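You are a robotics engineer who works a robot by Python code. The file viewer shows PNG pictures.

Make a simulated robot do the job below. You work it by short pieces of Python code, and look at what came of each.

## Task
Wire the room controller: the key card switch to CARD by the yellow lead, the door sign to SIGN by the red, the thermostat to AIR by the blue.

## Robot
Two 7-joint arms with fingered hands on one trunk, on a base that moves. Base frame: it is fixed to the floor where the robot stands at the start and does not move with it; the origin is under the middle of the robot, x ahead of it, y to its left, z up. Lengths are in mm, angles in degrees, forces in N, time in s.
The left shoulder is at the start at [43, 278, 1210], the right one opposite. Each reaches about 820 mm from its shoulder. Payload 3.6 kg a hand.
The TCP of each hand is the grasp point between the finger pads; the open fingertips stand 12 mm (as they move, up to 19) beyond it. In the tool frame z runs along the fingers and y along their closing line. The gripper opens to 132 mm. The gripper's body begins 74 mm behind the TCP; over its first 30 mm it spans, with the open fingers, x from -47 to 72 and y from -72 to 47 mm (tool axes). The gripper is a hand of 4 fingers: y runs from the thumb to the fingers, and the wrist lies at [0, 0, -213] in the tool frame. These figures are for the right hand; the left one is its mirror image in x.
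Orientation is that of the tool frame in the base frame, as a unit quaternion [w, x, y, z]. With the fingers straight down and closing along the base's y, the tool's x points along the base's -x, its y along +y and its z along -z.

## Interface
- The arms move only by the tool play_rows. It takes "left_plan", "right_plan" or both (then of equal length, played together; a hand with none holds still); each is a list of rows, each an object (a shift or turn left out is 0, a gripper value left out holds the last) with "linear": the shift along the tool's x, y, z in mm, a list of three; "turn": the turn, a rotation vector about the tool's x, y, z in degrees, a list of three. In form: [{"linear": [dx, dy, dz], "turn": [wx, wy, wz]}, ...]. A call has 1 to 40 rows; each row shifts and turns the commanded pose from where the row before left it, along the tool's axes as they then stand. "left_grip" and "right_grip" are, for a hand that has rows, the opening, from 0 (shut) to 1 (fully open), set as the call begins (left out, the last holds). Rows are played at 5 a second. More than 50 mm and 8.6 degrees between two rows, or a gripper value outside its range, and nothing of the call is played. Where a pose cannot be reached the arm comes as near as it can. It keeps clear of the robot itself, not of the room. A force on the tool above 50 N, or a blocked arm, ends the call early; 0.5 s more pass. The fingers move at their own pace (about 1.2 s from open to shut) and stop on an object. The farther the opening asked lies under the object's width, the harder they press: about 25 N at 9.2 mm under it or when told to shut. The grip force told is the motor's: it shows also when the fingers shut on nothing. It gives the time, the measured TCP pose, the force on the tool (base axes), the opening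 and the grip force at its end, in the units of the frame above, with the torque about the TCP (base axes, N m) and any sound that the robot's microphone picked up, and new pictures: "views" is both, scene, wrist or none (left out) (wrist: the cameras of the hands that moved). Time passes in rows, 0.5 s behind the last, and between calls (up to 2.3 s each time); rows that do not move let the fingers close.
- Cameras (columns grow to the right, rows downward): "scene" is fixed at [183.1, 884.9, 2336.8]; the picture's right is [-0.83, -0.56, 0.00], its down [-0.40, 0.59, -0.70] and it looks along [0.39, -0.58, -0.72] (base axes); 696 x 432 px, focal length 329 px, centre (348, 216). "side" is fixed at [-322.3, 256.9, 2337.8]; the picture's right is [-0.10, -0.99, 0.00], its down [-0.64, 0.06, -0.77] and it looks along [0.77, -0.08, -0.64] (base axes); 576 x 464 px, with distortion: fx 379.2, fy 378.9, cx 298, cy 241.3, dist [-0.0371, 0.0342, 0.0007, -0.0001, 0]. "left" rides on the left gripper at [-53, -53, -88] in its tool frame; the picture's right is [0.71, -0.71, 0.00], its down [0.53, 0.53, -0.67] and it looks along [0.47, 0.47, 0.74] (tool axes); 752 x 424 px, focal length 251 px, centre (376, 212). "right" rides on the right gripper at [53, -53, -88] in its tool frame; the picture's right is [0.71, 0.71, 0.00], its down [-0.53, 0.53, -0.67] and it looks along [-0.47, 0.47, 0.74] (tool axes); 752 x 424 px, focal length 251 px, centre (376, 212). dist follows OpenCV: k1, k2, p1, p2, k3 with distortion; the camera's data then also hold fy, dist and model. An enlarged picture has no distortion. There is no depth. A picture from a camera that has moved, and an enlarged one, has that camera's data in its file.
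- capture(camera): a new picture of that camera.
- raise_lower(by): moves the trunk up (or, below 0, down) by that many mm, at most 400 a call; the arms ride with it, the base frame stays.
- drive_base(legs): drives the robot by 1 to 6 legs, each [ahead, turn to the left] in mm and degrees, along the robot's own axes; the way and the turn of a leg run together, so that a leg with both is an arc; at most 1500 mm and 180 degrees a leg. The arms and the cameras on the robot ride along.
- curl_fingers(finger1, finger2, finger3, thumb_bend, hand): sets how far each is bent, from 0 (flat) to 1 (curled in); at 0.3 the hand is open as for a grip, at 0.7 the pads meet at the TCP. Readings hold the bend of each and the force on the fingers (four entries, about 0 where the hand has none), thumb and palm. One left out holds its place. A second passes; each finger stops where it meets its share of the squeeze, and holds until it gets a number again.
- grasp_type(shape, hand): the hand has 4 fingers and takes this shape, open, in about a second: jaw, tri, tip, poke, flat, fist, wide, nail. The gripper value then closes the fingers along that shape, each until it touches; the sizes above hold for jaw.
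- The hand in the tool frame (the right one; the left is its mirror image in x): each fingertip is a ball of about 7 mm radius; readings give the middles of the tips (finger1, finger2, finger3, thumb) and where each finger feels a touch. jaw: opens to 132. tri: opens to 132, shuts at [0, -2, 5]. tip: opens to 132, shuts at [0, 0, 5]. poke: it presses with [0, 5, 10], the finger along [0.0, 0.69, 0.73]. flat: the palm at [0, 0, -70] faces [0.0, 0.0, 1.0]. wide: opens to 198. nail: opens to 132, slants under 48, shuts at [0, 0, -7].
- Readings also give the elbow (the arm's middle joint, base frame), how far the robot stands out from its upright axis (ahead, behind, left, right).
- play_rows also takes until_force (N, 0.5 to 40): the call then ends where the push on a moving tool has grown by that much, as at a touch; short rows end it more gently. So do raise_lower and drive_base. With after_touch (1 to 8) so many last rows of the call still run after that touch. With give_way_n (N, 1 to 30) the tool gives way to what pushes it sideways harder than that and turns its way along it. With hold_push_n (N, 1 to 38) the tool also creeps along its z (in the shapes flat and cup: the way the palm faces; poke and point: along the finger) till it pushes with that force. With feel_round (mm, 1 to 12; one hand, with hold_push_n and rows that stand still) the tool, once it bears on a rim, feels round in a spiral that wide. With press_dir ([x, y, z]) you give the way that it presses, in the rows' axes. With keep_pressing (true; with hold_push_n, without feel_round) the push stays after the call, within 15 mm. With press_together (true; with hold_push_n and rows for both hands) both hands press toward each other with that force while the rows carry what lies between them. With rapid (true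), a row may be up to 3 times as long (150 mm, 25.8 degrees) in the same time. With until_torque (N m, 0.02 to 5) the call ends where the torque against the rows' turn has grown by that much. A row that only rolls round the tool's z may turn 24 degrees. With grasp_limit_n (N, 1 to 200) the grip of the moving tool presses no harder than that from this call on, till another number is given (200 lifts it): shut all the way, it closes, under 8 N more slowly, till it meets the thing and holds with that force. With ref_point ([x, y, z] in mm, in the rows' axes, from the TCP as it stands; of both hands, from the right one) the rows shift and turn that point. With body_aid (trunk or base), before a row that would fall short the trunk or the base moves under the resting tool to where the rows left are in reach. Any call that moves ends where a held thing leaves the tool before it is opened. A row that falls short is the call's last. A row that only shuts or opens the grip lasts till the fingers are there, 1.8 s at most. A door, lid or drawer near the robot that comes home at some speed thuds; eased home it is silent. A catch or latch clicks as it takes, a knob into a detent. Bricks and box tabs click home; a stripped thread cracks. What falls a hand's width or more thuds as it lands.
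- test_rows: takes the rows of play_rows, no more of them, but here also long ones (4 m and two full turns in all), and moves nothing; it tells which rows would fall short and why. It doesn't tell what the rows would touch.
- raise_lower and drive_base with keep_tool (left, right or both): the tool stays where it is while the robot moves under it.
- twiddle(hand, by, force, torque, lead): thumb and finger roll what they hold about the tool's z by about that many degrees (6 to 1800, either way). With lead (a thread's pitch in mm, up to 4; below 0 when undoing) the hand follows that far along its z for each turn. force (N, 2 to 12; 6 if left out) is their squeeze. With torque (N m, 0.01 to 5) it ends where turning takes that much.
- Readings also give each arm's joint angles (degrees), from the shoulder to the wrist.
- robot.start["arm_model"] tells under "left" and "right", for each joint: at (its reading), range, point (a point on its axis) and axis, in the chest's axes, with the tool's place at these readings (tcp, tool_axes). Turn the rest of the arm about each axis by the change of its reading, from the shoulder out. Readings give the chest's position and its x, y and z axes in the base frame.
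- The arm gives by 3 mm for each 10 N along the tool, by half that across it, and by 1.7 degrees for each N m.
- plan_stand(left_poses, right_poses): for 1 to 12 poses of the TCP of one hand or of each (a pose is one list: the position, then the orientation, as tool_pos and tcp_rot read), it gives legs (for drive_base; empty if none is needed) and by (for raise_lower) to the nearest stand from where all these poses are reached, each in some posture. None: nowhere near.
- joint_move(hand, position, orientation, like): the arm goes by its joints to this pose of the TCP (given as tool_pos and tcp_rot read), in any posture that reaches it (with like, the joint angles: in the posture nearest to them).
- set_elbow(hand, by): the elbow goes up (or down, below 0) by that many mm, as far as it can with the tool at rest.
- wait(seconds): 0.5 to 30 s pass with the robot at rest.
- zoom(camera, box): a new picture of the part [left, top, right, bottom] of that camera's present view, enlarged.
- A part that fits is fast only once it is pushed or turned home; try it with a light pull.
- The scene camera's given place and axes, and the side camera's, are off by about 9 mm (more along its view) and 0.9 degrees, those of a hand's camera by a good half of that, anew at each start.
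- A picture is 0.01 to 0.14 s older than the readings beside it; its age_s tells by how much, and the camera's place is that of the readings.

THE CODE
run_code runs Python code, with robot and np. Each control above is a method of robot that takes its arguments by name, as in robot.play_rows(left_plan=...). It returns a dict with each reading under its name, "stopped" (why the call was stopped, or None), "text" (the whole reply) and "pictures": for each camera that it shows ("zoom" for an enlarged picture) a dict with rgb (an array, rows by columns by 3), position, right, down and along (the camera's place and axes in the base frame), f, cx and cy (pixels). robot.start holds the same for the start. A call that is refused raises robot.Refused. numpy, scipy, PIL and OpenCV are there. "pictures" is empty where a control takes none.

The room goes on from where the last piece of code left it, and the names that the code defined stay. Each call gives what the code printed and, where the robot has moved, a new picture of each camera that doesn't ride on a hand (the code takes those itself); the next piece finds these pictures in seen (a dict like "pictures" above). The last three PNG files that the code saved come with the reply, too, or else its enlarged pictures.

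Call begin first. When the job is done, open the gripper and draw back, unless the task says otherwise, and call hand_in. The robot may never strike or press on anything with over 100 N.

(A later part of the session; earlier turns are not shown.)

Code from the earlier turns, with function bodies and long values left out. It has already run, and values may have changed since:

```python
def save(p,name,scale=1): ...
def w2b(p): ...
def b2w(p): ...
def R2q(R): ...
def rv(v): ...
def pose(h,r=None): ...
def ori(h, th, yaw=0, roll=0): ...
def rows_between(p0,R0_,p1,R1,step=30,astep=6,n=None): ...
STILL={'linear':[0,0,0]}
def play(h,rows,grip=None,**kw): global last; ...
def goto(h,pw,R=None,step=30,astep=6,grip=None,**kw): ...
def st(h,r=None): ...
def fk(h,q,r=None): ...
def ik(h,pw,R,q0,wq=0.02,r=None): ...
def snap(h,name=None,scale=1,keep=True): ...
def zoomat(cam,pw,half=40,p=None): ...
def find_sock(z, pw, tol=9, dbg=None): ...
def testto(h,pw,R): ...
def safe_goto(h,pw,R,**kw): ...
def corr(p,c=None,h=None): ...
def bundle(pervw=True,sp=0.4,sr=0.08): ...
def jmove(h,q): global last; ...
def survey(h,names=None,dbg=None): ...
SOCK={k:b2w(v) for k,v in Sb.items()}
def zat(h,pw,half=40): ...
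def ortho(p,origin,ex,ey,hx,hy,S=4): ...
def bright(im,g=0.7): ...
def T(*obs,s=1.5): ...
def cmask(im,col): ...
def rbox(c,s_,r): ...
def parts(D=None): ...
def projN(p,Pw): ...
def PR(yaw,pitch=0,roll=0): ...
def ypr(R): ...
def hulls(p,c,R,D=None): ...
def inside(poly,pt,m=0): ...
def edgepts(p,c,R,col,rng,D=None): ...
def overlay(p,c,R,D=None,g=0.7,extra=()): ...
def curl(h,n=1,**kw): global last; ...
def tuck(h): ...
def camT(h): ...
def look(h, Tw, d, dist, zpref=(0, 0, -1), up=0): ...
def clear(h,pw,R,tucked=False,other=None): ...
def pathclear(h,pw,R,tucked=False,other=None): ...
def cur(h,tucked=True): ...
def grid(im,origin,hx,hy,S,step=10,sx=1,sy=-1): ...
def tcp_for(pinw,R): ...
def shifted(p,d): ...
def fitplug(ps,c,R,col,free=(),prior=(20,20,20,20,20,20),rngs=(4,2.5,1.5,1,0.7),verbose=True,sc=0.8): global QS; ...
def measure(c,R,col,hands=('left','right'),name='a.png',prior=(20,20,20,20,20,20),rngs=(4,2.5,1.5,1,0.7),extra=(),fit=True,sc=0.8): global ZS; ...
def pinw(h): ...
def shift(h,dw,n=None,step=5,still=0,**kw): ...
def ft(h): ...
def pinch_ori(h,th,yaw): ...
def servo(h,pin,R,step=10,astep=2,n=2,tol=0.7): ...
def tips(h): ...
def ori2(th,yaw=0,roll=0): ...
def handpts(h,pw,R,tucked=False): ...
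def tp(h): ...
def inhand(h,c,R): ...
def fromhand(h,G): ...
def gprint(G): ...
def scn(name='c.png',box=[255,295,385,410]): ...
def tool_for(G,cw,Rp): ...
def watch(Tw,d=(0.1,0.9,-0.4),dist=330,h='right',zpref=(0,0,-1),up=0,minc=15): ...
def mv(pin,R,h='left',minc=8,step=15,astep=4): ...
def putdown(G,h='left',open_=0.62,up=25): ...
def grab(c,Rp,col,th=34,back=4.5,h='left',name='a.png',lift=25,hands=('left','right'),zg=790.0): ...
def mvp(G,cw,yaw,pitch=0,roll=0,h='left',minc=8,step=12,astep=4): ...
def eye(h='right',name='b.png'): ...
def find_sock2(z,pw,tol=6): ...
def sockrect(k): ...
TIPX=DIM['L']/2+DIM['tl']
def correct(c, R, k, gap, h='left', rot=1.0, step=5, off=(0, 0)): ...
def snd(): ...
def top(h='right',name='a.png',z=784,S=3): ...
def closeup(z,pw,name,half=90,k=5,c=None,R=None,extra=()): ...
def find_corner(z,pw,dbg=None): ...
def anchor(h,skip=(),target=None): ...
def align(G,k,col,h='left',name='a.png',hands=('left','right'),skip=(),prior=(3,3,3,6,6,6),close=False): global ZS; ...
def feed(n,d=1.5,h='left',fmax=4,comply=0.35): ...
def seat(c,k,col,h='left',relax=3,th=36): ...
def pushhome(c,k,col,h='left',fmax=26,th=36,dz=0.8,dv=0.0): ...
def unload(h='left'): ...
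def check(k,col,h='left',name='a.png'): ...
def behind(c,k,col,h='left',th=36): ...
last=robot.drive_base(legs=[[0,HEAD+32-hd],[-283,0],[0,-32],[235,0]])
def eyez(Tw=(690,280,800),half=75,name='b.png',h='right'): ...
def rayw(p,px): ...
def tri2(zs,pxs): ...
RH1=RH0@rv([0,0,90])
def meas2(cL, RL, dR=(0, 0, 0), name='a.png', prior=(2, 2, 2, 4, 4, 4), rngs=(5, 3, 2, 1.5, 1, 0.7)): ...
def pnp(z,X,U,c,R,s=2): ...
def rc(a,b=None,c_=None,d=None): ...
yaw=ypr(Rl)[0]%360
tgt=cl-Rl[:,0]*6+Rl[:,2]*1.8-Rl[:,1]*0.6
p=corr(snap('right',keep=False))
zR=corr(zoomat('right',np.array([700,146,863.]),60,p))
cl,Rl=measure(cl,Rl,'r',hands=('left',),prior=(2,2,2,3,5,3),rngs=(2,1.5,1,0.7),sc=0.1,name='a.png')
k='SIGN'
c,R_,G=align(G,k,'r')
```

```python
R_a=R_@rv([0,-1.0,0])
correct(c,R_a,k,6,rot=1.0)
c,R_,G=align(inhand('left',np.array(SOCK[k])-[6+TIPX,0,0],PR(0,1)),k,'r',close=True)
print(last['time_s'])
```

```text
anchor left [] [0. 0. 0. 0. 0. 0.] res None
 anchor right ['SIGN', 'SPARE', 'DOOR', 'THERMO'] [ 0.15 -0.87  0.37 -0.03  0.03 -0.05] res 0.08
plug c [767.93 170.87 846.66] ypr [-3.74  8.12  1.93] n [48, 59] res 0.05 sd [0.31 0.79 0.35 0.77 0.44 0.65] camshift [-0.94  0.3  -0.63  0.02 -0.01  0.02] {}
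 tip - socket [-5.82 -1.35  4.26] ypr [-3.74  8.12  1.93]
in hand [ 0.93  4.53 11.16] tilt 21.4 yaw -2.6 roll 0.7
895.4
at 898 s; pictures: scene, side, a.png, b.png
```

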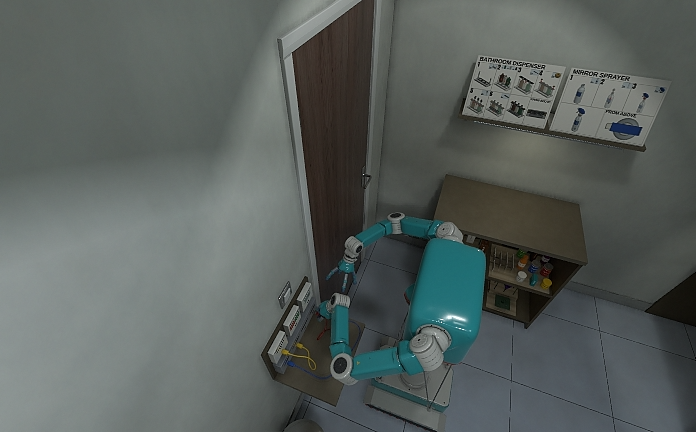

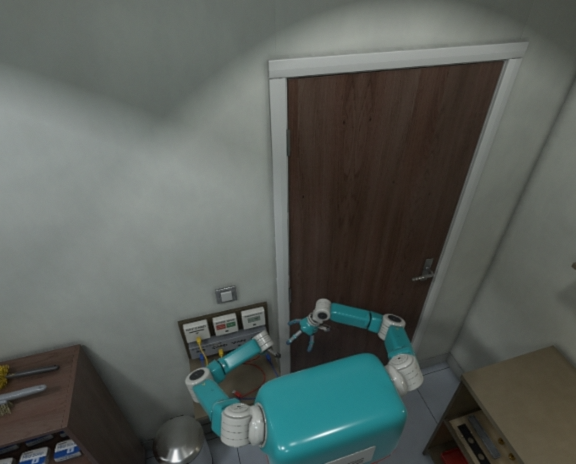

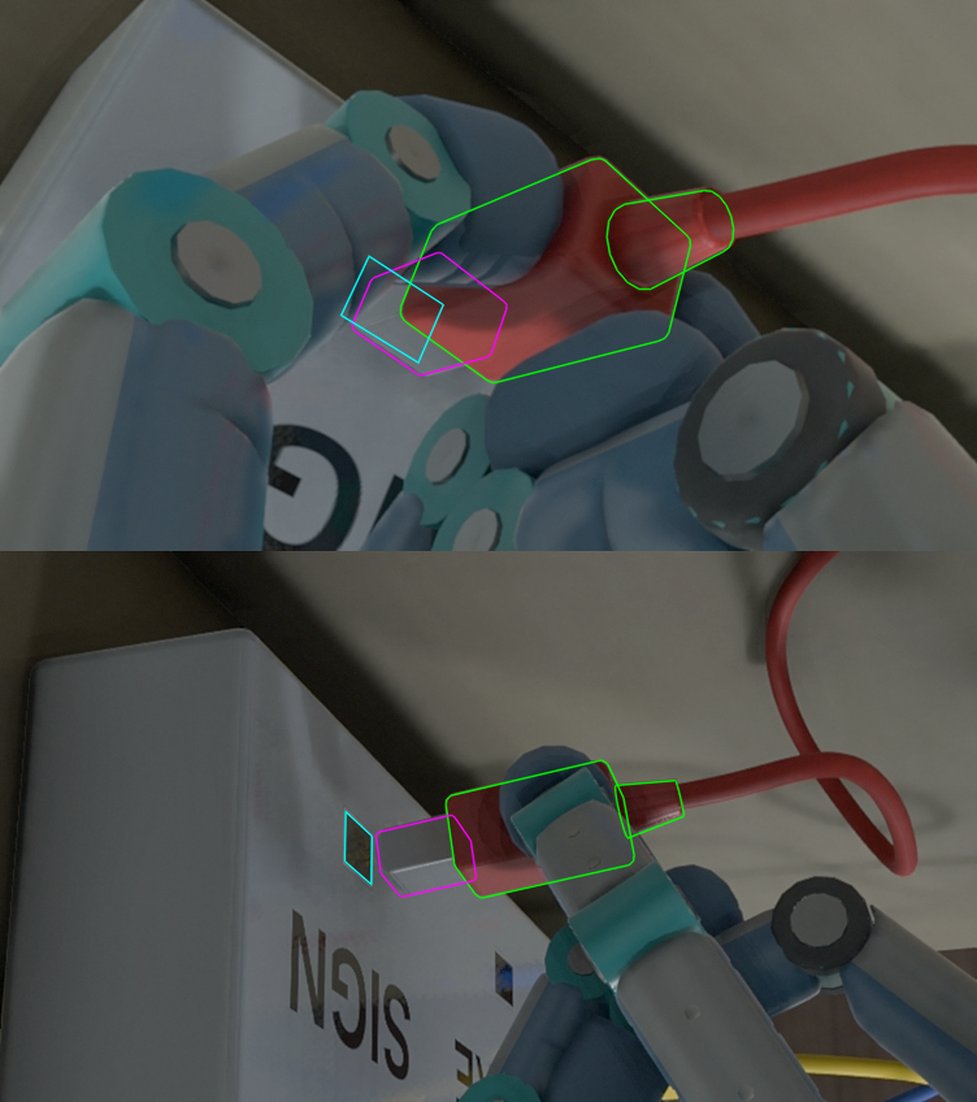

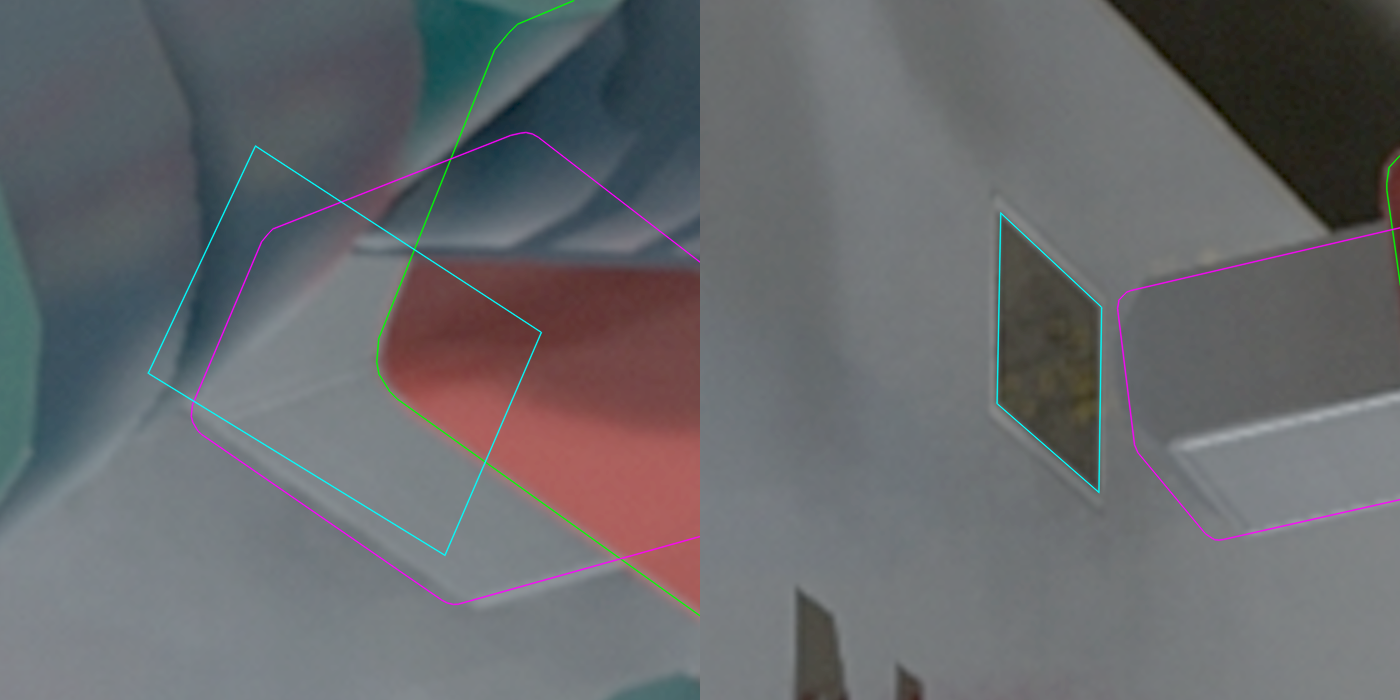

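```python
shift('left',(1.5,1.0,-4.5),step=2,still=3)
c,R_,G=align(G,k,'r',close=True)
```

```text
anchor left ['SIGN-corner 7.9 5.2'] [ 0.36 -1.28 -0.81 -0.03  0.01 -0.04] res 0.04
 anchor right ['SIGN', 'DOOR', 'THERMO'] [ 0.2  -0.63  0.33 -0.02  0.03 -0.05] res 0.09
plug c [769.63 170.59 842.09] ypr [-2.45  7.    2.72] n [48, 61] res 0.08 sd [0.21 0.29 0.19 0.76 0.38 0.56] camshift [-0.18  0.13  0.09  0.1  -0.07 -0.05] {}
 tip - socket [-4.02 -1.04 -0.83] ypr [-2.45  7.    2.72]
in hand [-1.05  4.53  8.55] tilt 22.6 yaw -1.1 roll 1.7
at 903 s; pictures: scene, side, a.png, b.png
```

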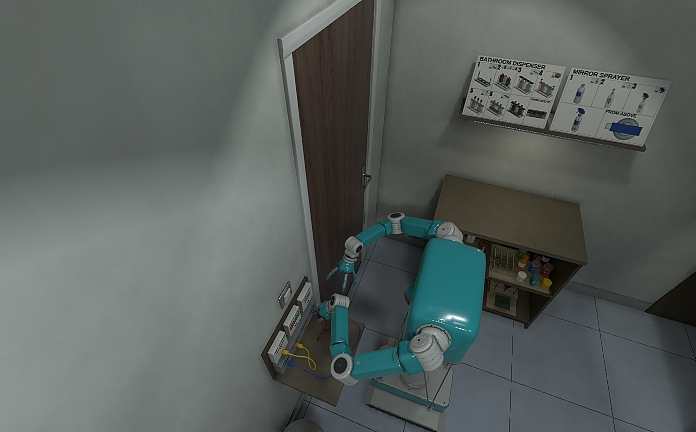

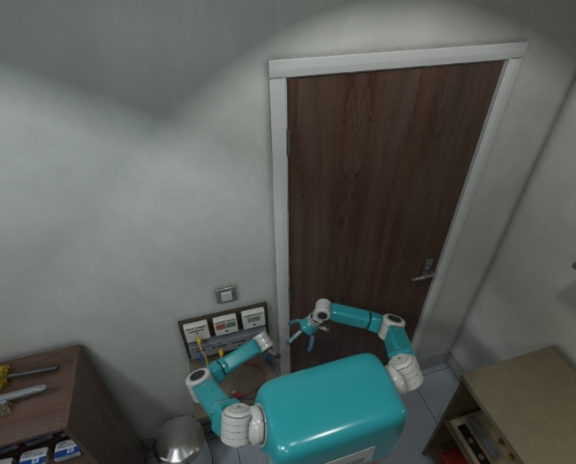

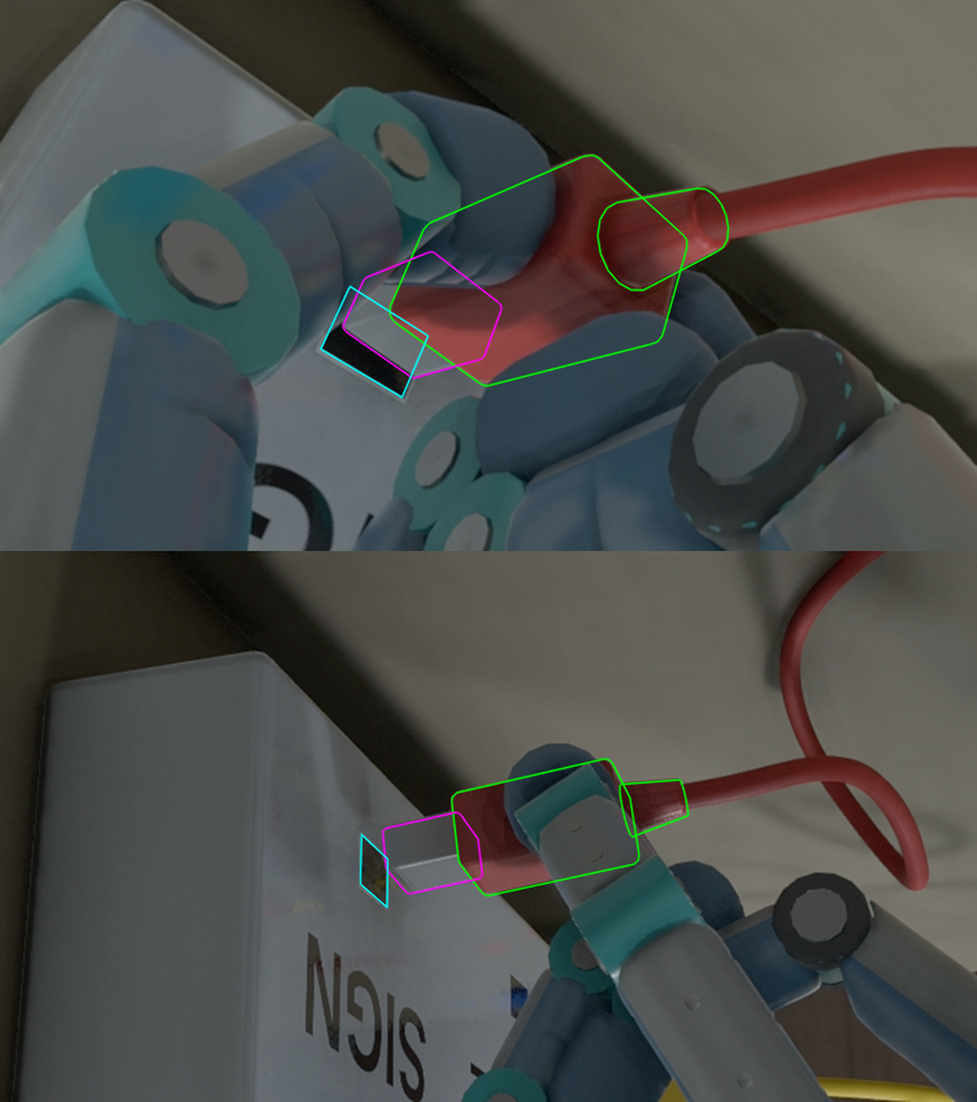

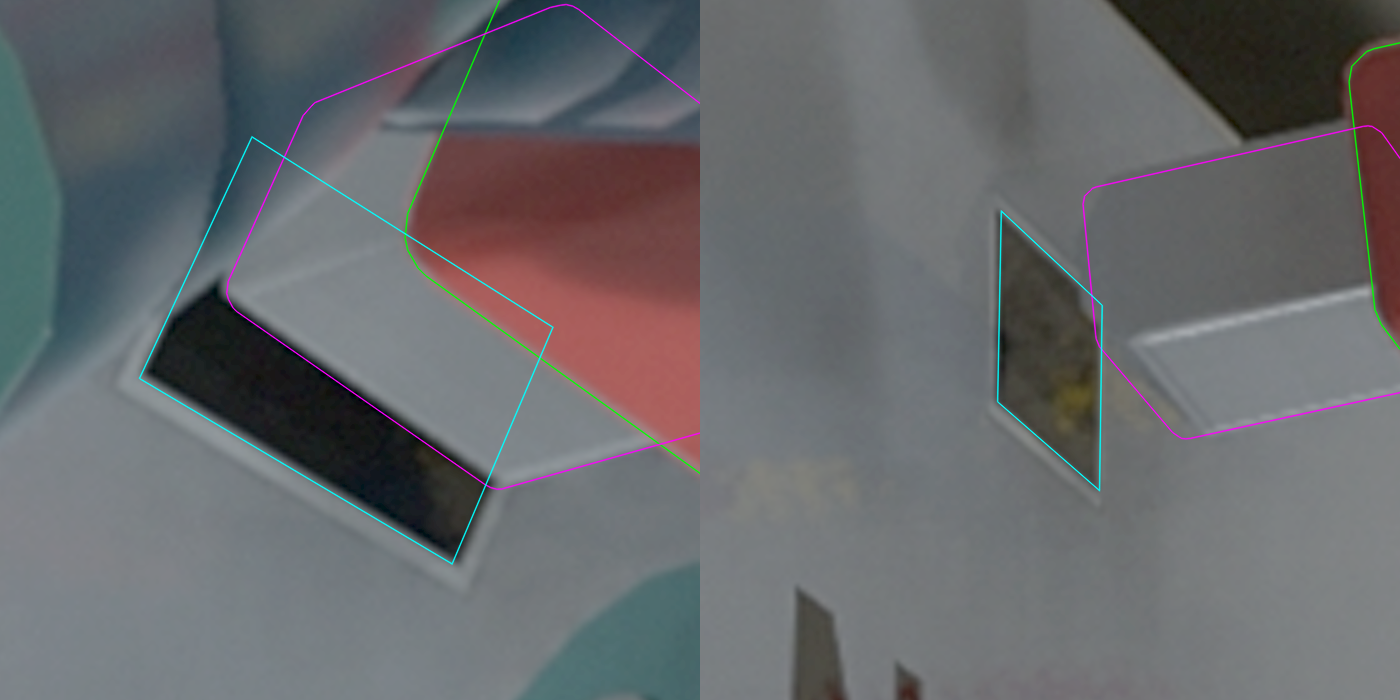

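```python
p,Rt=pose('left'); G_=inhand('left',c,R_); Rg=PR(-0.5,7,0.7)
pw,R1=tool_for(G_,SOCK[k]+[-2.5,0,-0.1]-Rg[:,0]*TIPX,Rg)
play('left',rows_between(p,Rt,w2b(pw),R1,2,1.0)+[STILL]*3)
feed(4,d=1.5,fmax=3)
c,R_,G2=align(G,k,'r',close=True)
```

```text
0 pin [766.54 172.19 845.46] F [-0.03  0.02  0.18] ff [8.2, 0.0, 8.2, 0.0, 0.2, 0.1] []
1 pin [768.2  171.84 844.56] F [0.01 0.26 0.04] ff [8.1, 0.0, 8.2, 0.1, 0.0, 0.0] []
2 pin [768.64 172.46 843.56] F [-0.03  0.19 -0.16] ff [8.1, 0.0, 8.2, 0.0, 0.0, 0.1] []
3 pin [770.8  172.51 844.56] F [-1.17  0.29 -0.33] ff [8.3, 0.1, 8.3, 0.0, 0.0, 0.0] []
 anchor left [] [0. 0. 0. 0. 0. 0.] res None
 anchor right ['DOOR', 'THERMO'] [ 0.57 -0.3   0.3  -0.02 -0.01 -0.03] res 0.05
plug c [776.96 173.96 841.92] ypr [-2.28  7.65 -1.13] n [51, 62] res 0.05 sd [0.3  0.74 0.33 0.68 0.39 0.56] camshift [-0.28  0.55  0.12  0.01 -0.02  0.  ] {}
 tip - socket [ 3.27  2.42 -0.7 ] ypr [-2.28  7.65 -1.13]
in hand [ 1.45  4.05 10.33] tilt 22.2 yaw -3.0 roll -0.3
at 909 s; pictures: scene, side, a.png, b.png
```

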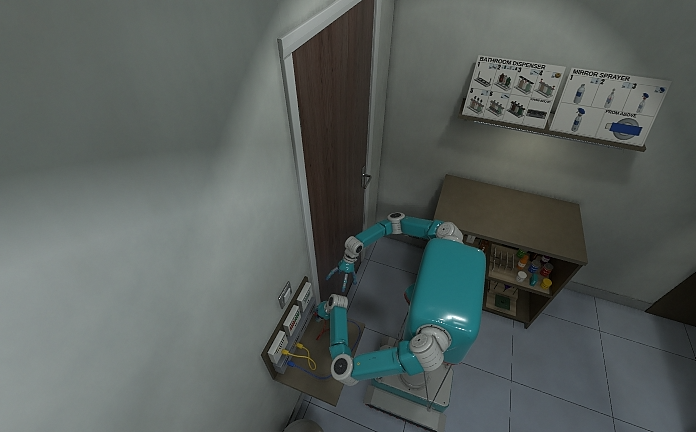

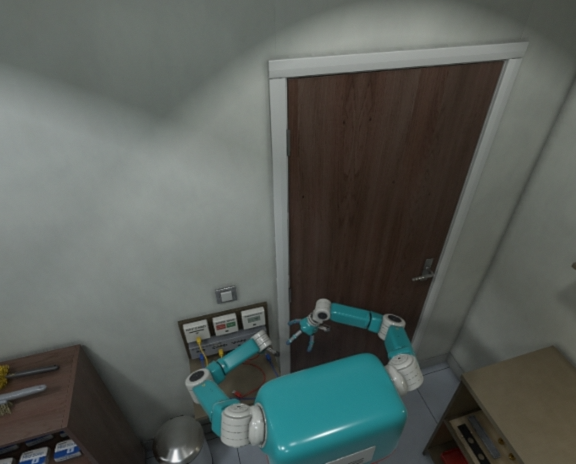

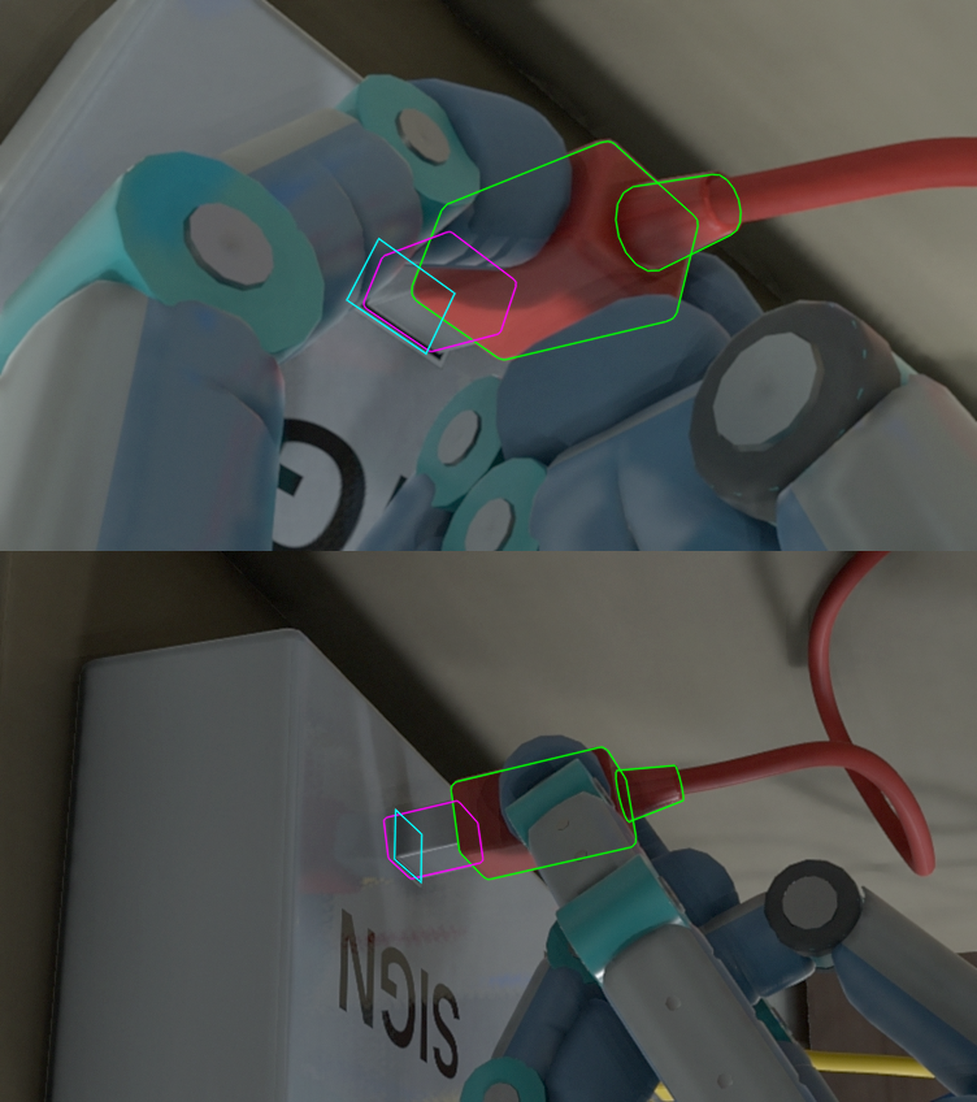

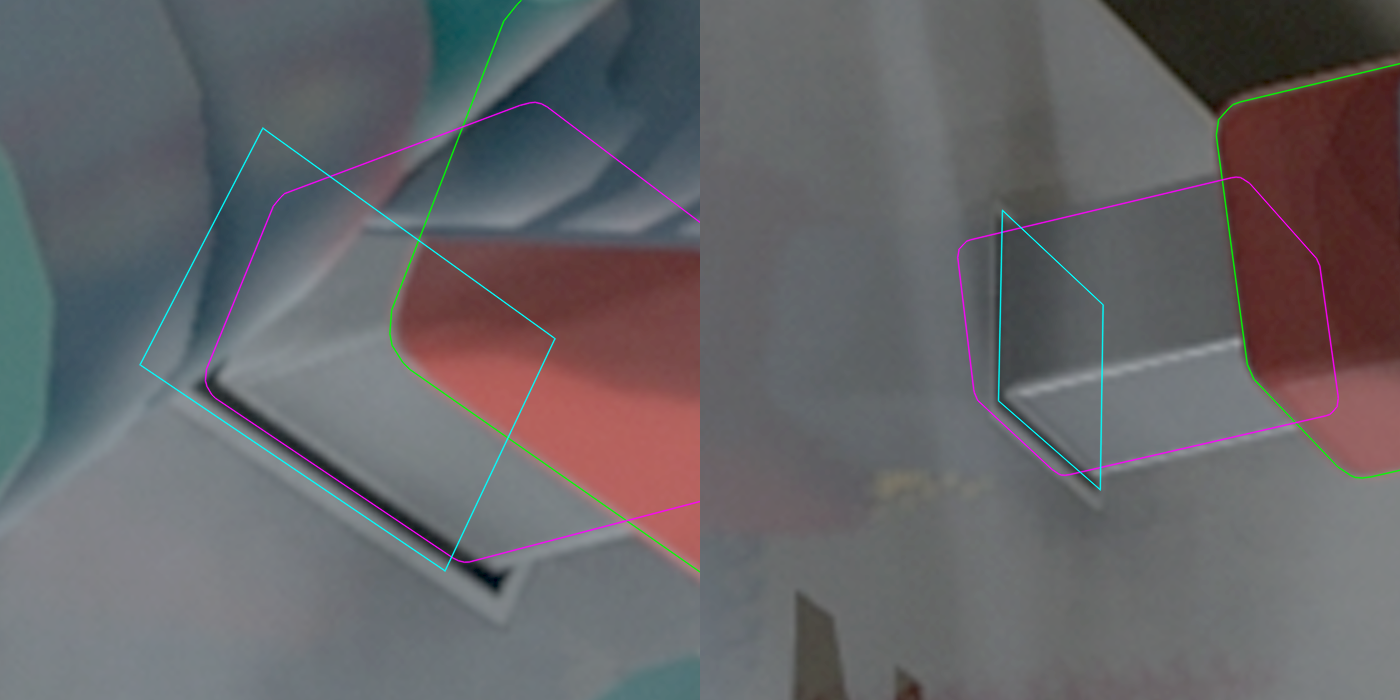

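```python
for d in [(0.8,0,1.2),(0.8,0,1.1),(0.8,0,1.0),(0.6,0,1.0)]:
    shift('left',d,n=1,still=3); F=b2w(last['left_mean force']); print(pinw('left'),F,last['left_finger forces'])
    if np.linalg.norm(F)>4.5: break
c,R_,G2=align(G,k,'r',close=True)
```

```text
[770.23 172.22 845.36] [-1.91  0.21 -0.19] [8.0, 0.1, 8.6, 0.1, 0.0, 0.1]
[772.6  171.82 845.86] [-2.9   0.25 -0.01] [8.2, 0.1, 8.5, 0.0, 0.1, 0.1]
[771.17 172.43 847.95] [-3.54  0.52  0.26] [8.3, 0.0, 8.7, 0.1, 0.0, 0.0]
[772.91 171.45 848.85] [-3.54  0.87 -0.21] [8.0, 0.0, 8.9, 0.1, 0.0, 0.0]
 anchor left [] [0. 0. 0. 0. 0. 0.] res None
 anchor right ['DOOR', 'THERMO'] [ 0.54 -0.28  0.34 -0.03 -0.02 -0.03] res 0.05
plug c [778.76 173.79 845.5 ] ypr [-1.12 -0.32 -1.02] n [46, 66] res 0.06 sd [0.3  0.73 0.32 0.62 0.35 0.65] camshift [ 0.08  0.76  0.05 -0.   -0.03  0.  ] {}
 tip - socket [ 5.33  2.78 -0.87] ypr [-1.12 -0.32 -1.02]
in hand [ 2.35  3.48 10.77] tilt 29.9 yaw -1.7 roll 0.1
at 913 s; pictures: scene, side, a.png, b.png
```

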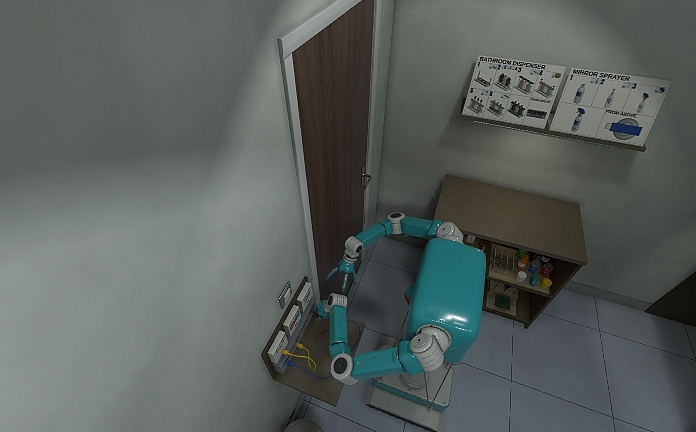

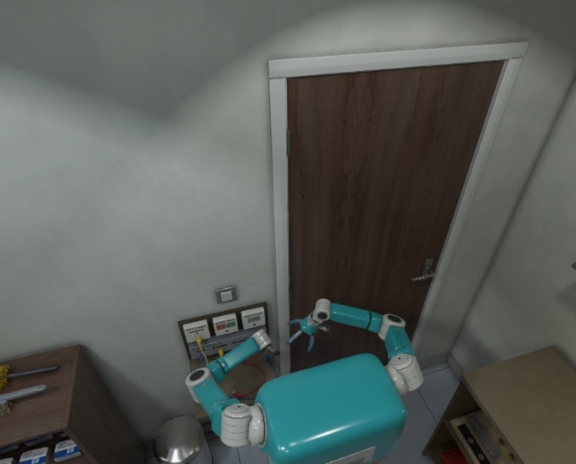

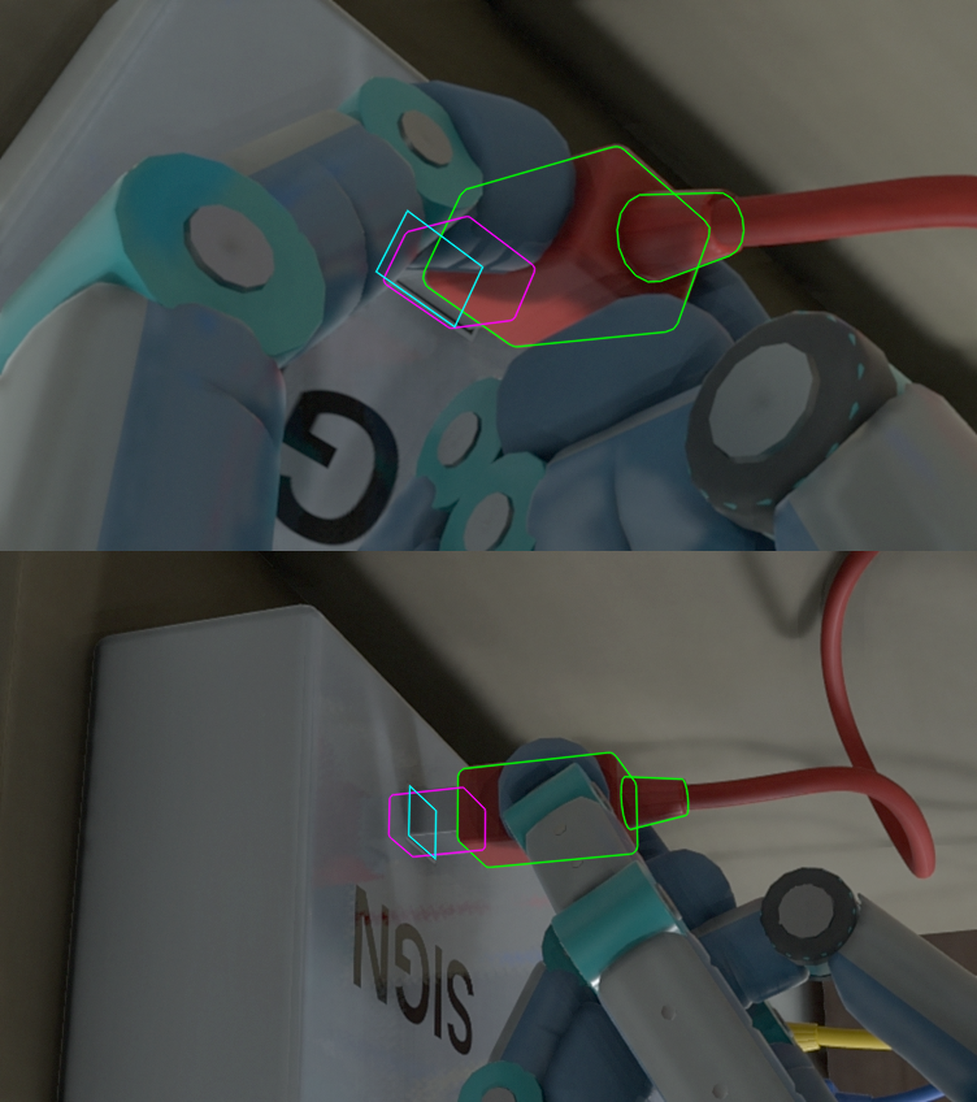

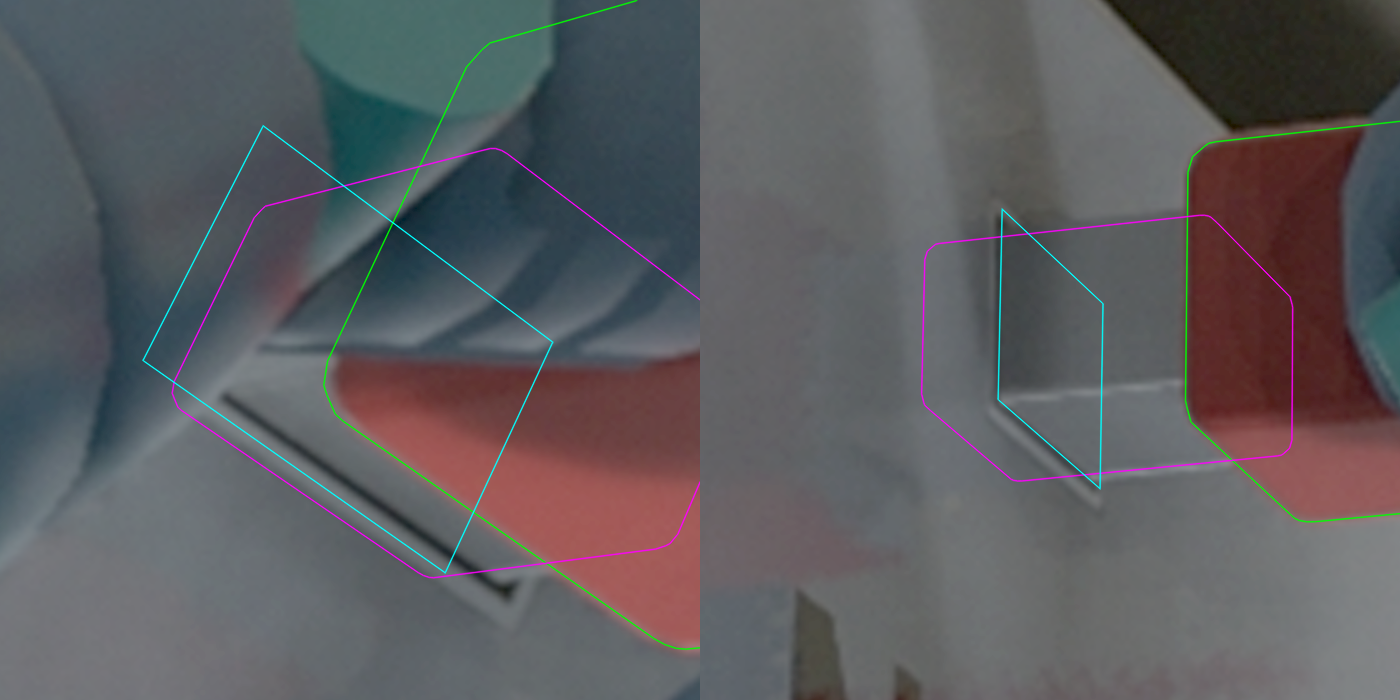

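```python
shift('left',(0,0.5,0),n=1,still=1)
feed(6,d=1.0,fmax=5.8)
c,R_,G2=align(G2,k,'r',close=True)
```

```text
0 pin [772.21 172.01 849.85] F [-4.55  0.55 -0.12] ff [8.3, 0.1, 8.9, 0.0, 0.0, 0.0] []
1 pin [775.36 173.38 849.35] F [-3.25  0.37  0.19] ff [8.4, 0.0, 8.6, 0.1, 0.0, 0.0] []
2 pin [774.54 171.92 849.45] F [-4.55  0.75  0.06] ff [8.2, 0.0, 8.9, 0.1, 0.0, 0.0] []
3 pin [775.02 172.23 849.65] F [-5.23  0.59 -0.16] ff [8.5, 0.0, 8.8, 0.1, 0.0, 0.1] []
4 pin [776.04 173.22 850.05] F [-5.67  0.3  -0.17] ff [8.7, 0.0, 8.8, 0.0, 0.0, 0.0] []
5 pin [777.54 173.02 850.05] F [-6.96  0.6   0.09] ff [8.8, 0.0, 8.8, 0.1, 0.0, 0.0] []
 anchor left [] [0. 0. 0. 0. 0. 0.] res None
 anchor right ['DOOR', 'THERMO'] [-0.08 -0.2  -0.25 -0.11 -0.02  0.05] res 0.09
plug c [782.36 174.21 846.17] ypr [-2.74 -0.84 -1.5 ] n [45, 62] res 0.05 sd [0.34 0.79 0.35 0.63 0.33 0.66] camshift [ 0.51  1.27  0.39 -0.01 -0.03 -0.01] {}
 tip - socket [ 8.9   2.43 -0.45] ypr [-2.74 -0.84 -1.5 ]
in hand [ 1.23  2.3  10.74] tilt 30.5 yaw -3.2 roll -0.3
at 920 s; pictures: scene, side, a.png, b.png
```

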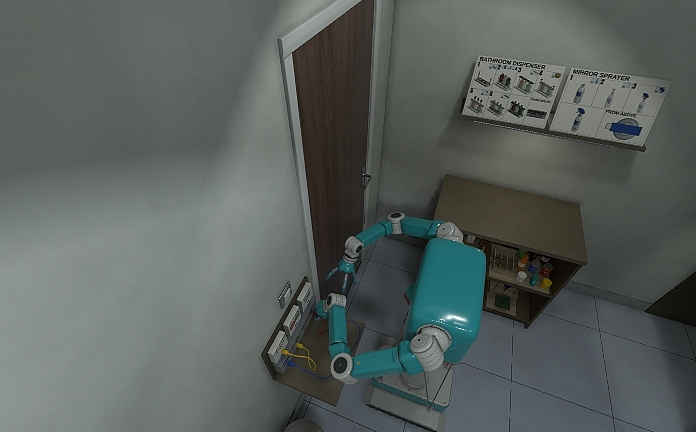

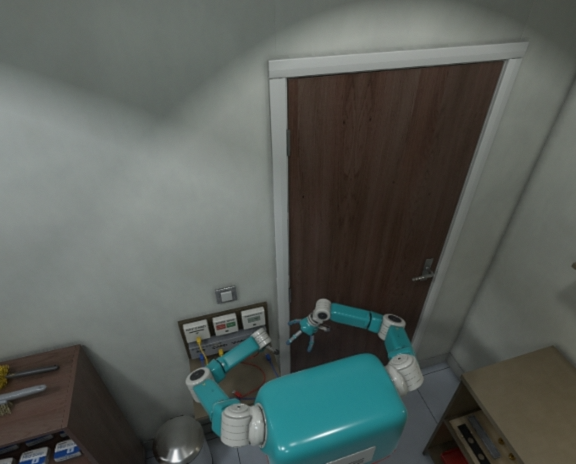

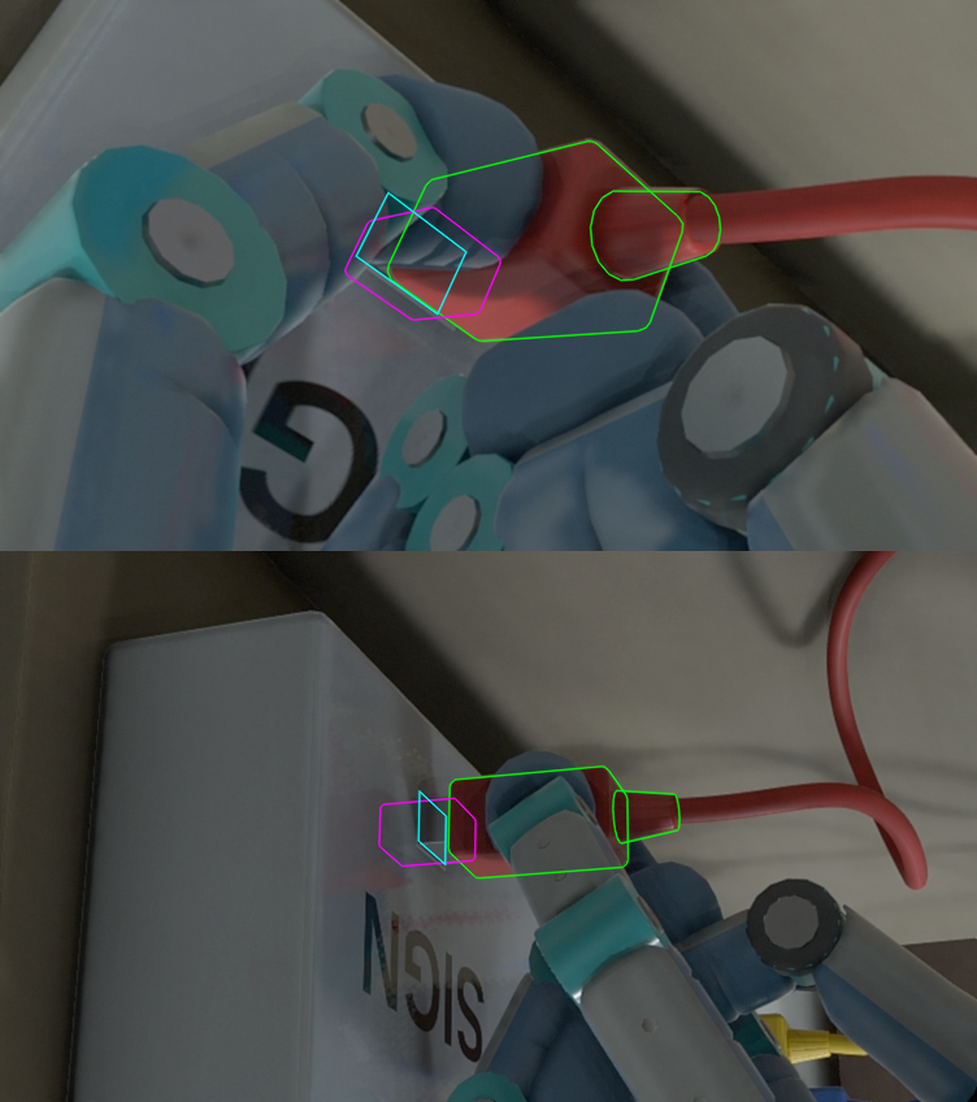

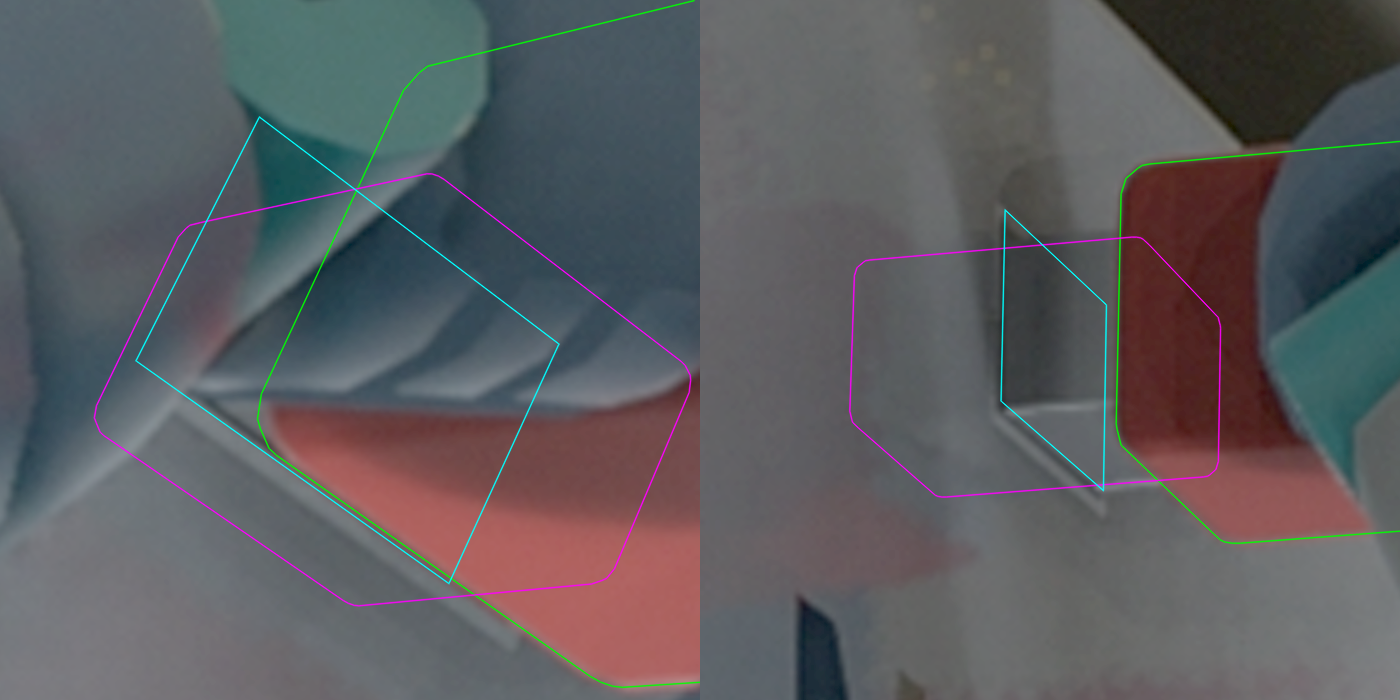

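```python
c,R_,G2=behind(c-[0.6,0,0],k,'r')
tp('left')
```

```text
pin [758.86 170.11 851.35] want [757.58 170.48 850.46]
 anchor left [] [0. 0. 0. 0. 0. 0.] res None
 anchor right ['SPARE', 'DOOR', 'THERMO'] [-0.61 -0.57  0.59  0.01  0.02  0.03] res 0.08
plug c [781.7  173.5  846.52] ypr [-3.92 -1.46 -0.65] n [63, 77] res 0.05 sd [0.35 0.81 0.35 0.45 0.33 0.53] camshift [-0.9   0.58 -0.66  0.03 -0.01  0.02] {}
 tip - socket [ 8.2   1.17 -0.4 ] ypr [-3.92 -1.46 -0.65]
in hand [ 3.44 15.68 22.29] tilt 37.4 yaw -3.8 roll -0.5
pin [758.86 170.11 851.35] F [ 0.46  0.13 -0.35] f1 [-19.5, 0.0, 5.7] f3 [20.1, -0.7, 4.3] ff [0.0, 0.1, 0.1, 0.0, 0.0, 0.0] None
at 927 s; pictures: scene, side, a.png
```

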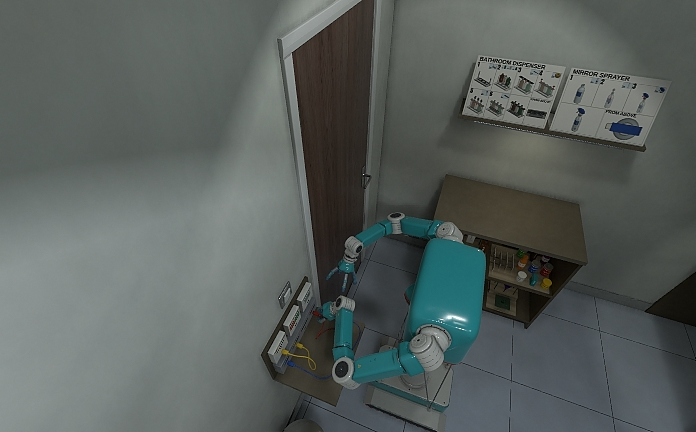

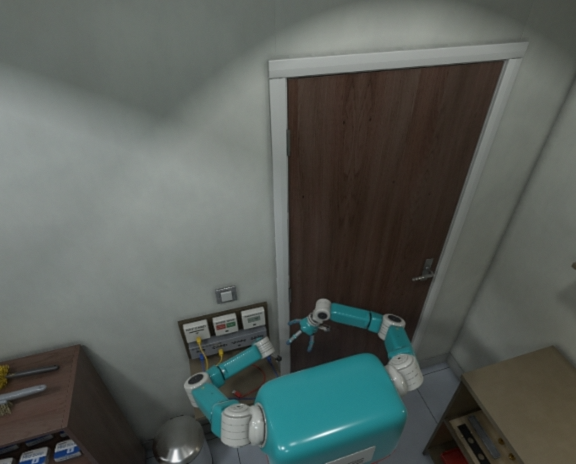

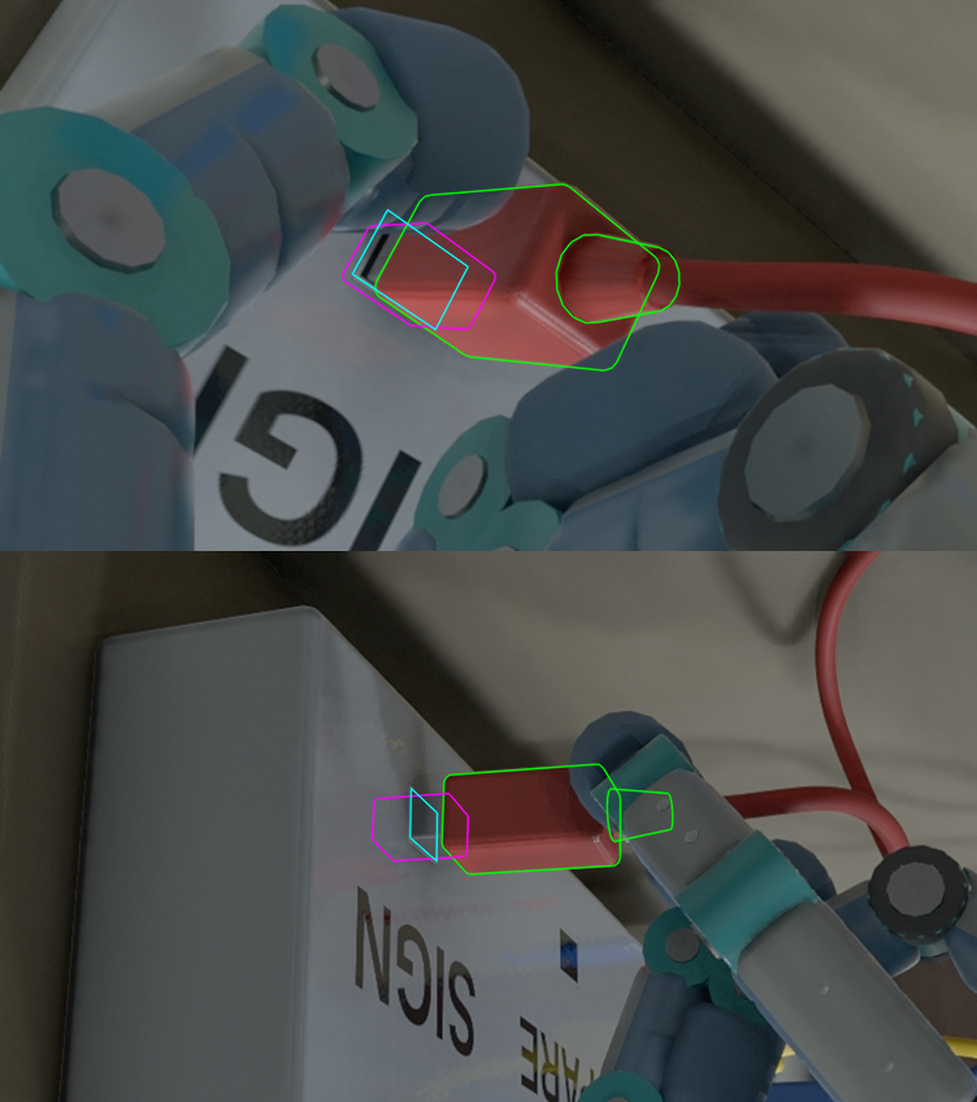

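```python
ok=pushhome(c,k,'r',fmax=26,dv=1.5,dz=1.2); print(ok)
```

```text
pin [758.83 172.36 846.65] F [ 0.5  -0.11  0.19] f1 [-6.3, -0.2, 5.7] f3 [8.4, -0.7, 4.8] ff [4.6, 0.1, 4.5, 0.0, 0.0, 0.0] [[-2.4, 0.9, 5.2], None, [4.0, 1.5, 3.7], None]
0 pin [759.14 172.4  847.15] F [-1.96  0.11 -0.05] ff [5.1, 0.0, 5.1, 0.1, 0.0, 0.1] []
1 pin [757.68 172.3  846.54] F [-3.31  0.06 -0.2 ] ff [5.7, 0.1, 5.9, 0.0, 0.0, 0.0] []
2 pin [757.45 172.67 847.44] F [-6.35  0.49  0.13] ff [6.4, 0.0, 6.8, 0.0, 0.1, 0.1] []
3 pin [757.87 172.77 847.53] F [-8.    0.14  0.27] ff [6.8, 0.0, 7.1, 0.1, 0.0, 0.0] []
4 pin [760.9  172.63 846.63] F [-9.33  0.45 -0.13] ff [7.3, 0.0, 8.1, 0.0, 0.0, 0.1] []
5 pin [761.21 172.67 846.33] F [-9.43 -0.06  0.03] ff [7.5, 0.0, 8.1, 0.0, 0.0, 0.0] []
6 pin [760.18 170.73 845.02] F [-10.71  -0.8    0.2 ] ff [8.9, 0.0, 7.4, 0.2, 0.0, 0.0] []
7 pin [759.81 170.5  845.01] F [-13.4   -0.87   0.21] ff [16.8, 0.0, 7.8, 0.0, 0.1, 0.0] []
8 pin [759.66 170.84 845.5 ] F [-17.24  -0.57   0.03] ff [18.6, 0.0, 7.6, 0.1, 0.0, 0.0] []
9 pin [759.91 170.58 845.  ] F [-18.91  -0.67   0.27] ff [19.7, 0.0, 7.8, 0.0, 0.0, 0.0] []
10 pin [761.92 172.81 844.  ] F [-19.16   1.22   0.12] ff [18.5, 0.1, 8.4, 0.1, 0.0, 0.1] []
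11 pin [762.17 172.56 843.6 ] F [-19.76   0.93   0.02] ff [18.8, 0.1, 8.8, 0.0, 0.1, 0.0] []
12 pin [763.76 172.32 843.3 ] F [-18.37   0.41  -0.01] ff [18.8, 0.0, 7.9, 0.0, 0.0, 0.0] []
13 pin [766.08 170.18 845.11] F [-17.11  -0.37   0.02] ff [14.3, 0.1, 11.9, 0.0, 0.1, 0.0] ['heard: snap']
pin [766.08 170.18 845.11] F [-17.11  -0.37   0.02] f1 [-3.8, 0.0, 3.5] f3 [7.1, 0.1, 3.8] ff [14.3, 0.1, 11.9, 0.0, 0.1, 0.0] [[-3.1, 3.9, 5.3], None, [7.0, 4.3, 6.4], None]
True
at 951 s; pictures: scene, side
```

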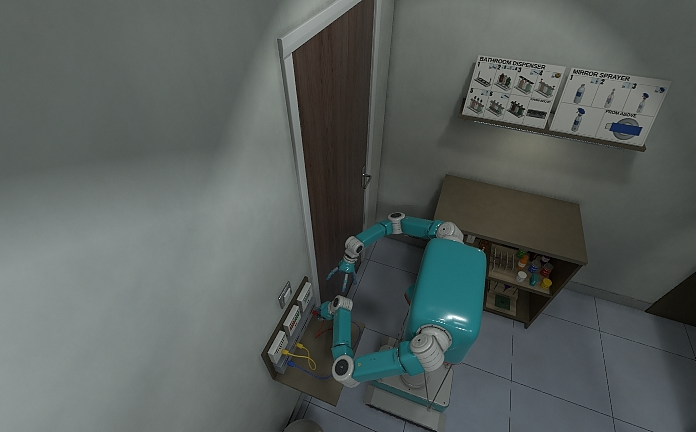

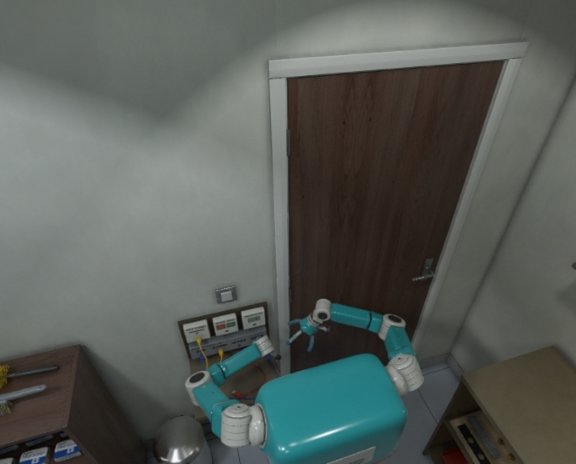

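```python
unload(); tp('left')
_=check(k,'r')
```

```text
unloaded [-0.92 -1.93 -0.07]
pin [764.85 172.31 848.55] F [ 0.13 -0.05 -0.03] f1 [-23.9, 0.2, 4.8] f3 [22.7, 0.3, 4.9] ff [0.1, 0.0, 0.0, 0.0, 0.1, 0.0] None
 anchor left [] [0. 0. 0. 0. 0. 0.] res None
 anchor right ['SPARE', 'DOOR', 'THERMO'] [-0.6  -0.64  0.59  0.01  0.01  0.02] res 0.09
plug c [786.8  172.78 846.49] ypr [-1.14 -1.82 -0.39] n [73, 76] res 0.03 sd [0.31 0.71 0.31 0.42 0.29 0.46] camshift [-0.87 -0.22 -1.25  0.02  0.    0.03] {}
 tip - socket [13.36  1.76 -0.59] ypr [-1.14 -1.82 -0.39]
in hand [ 0.46 16.59 19.52] tilt 37.7 yaw -1.2 roll -0.3
at 957 s; pictures: scene, side, a.png
```

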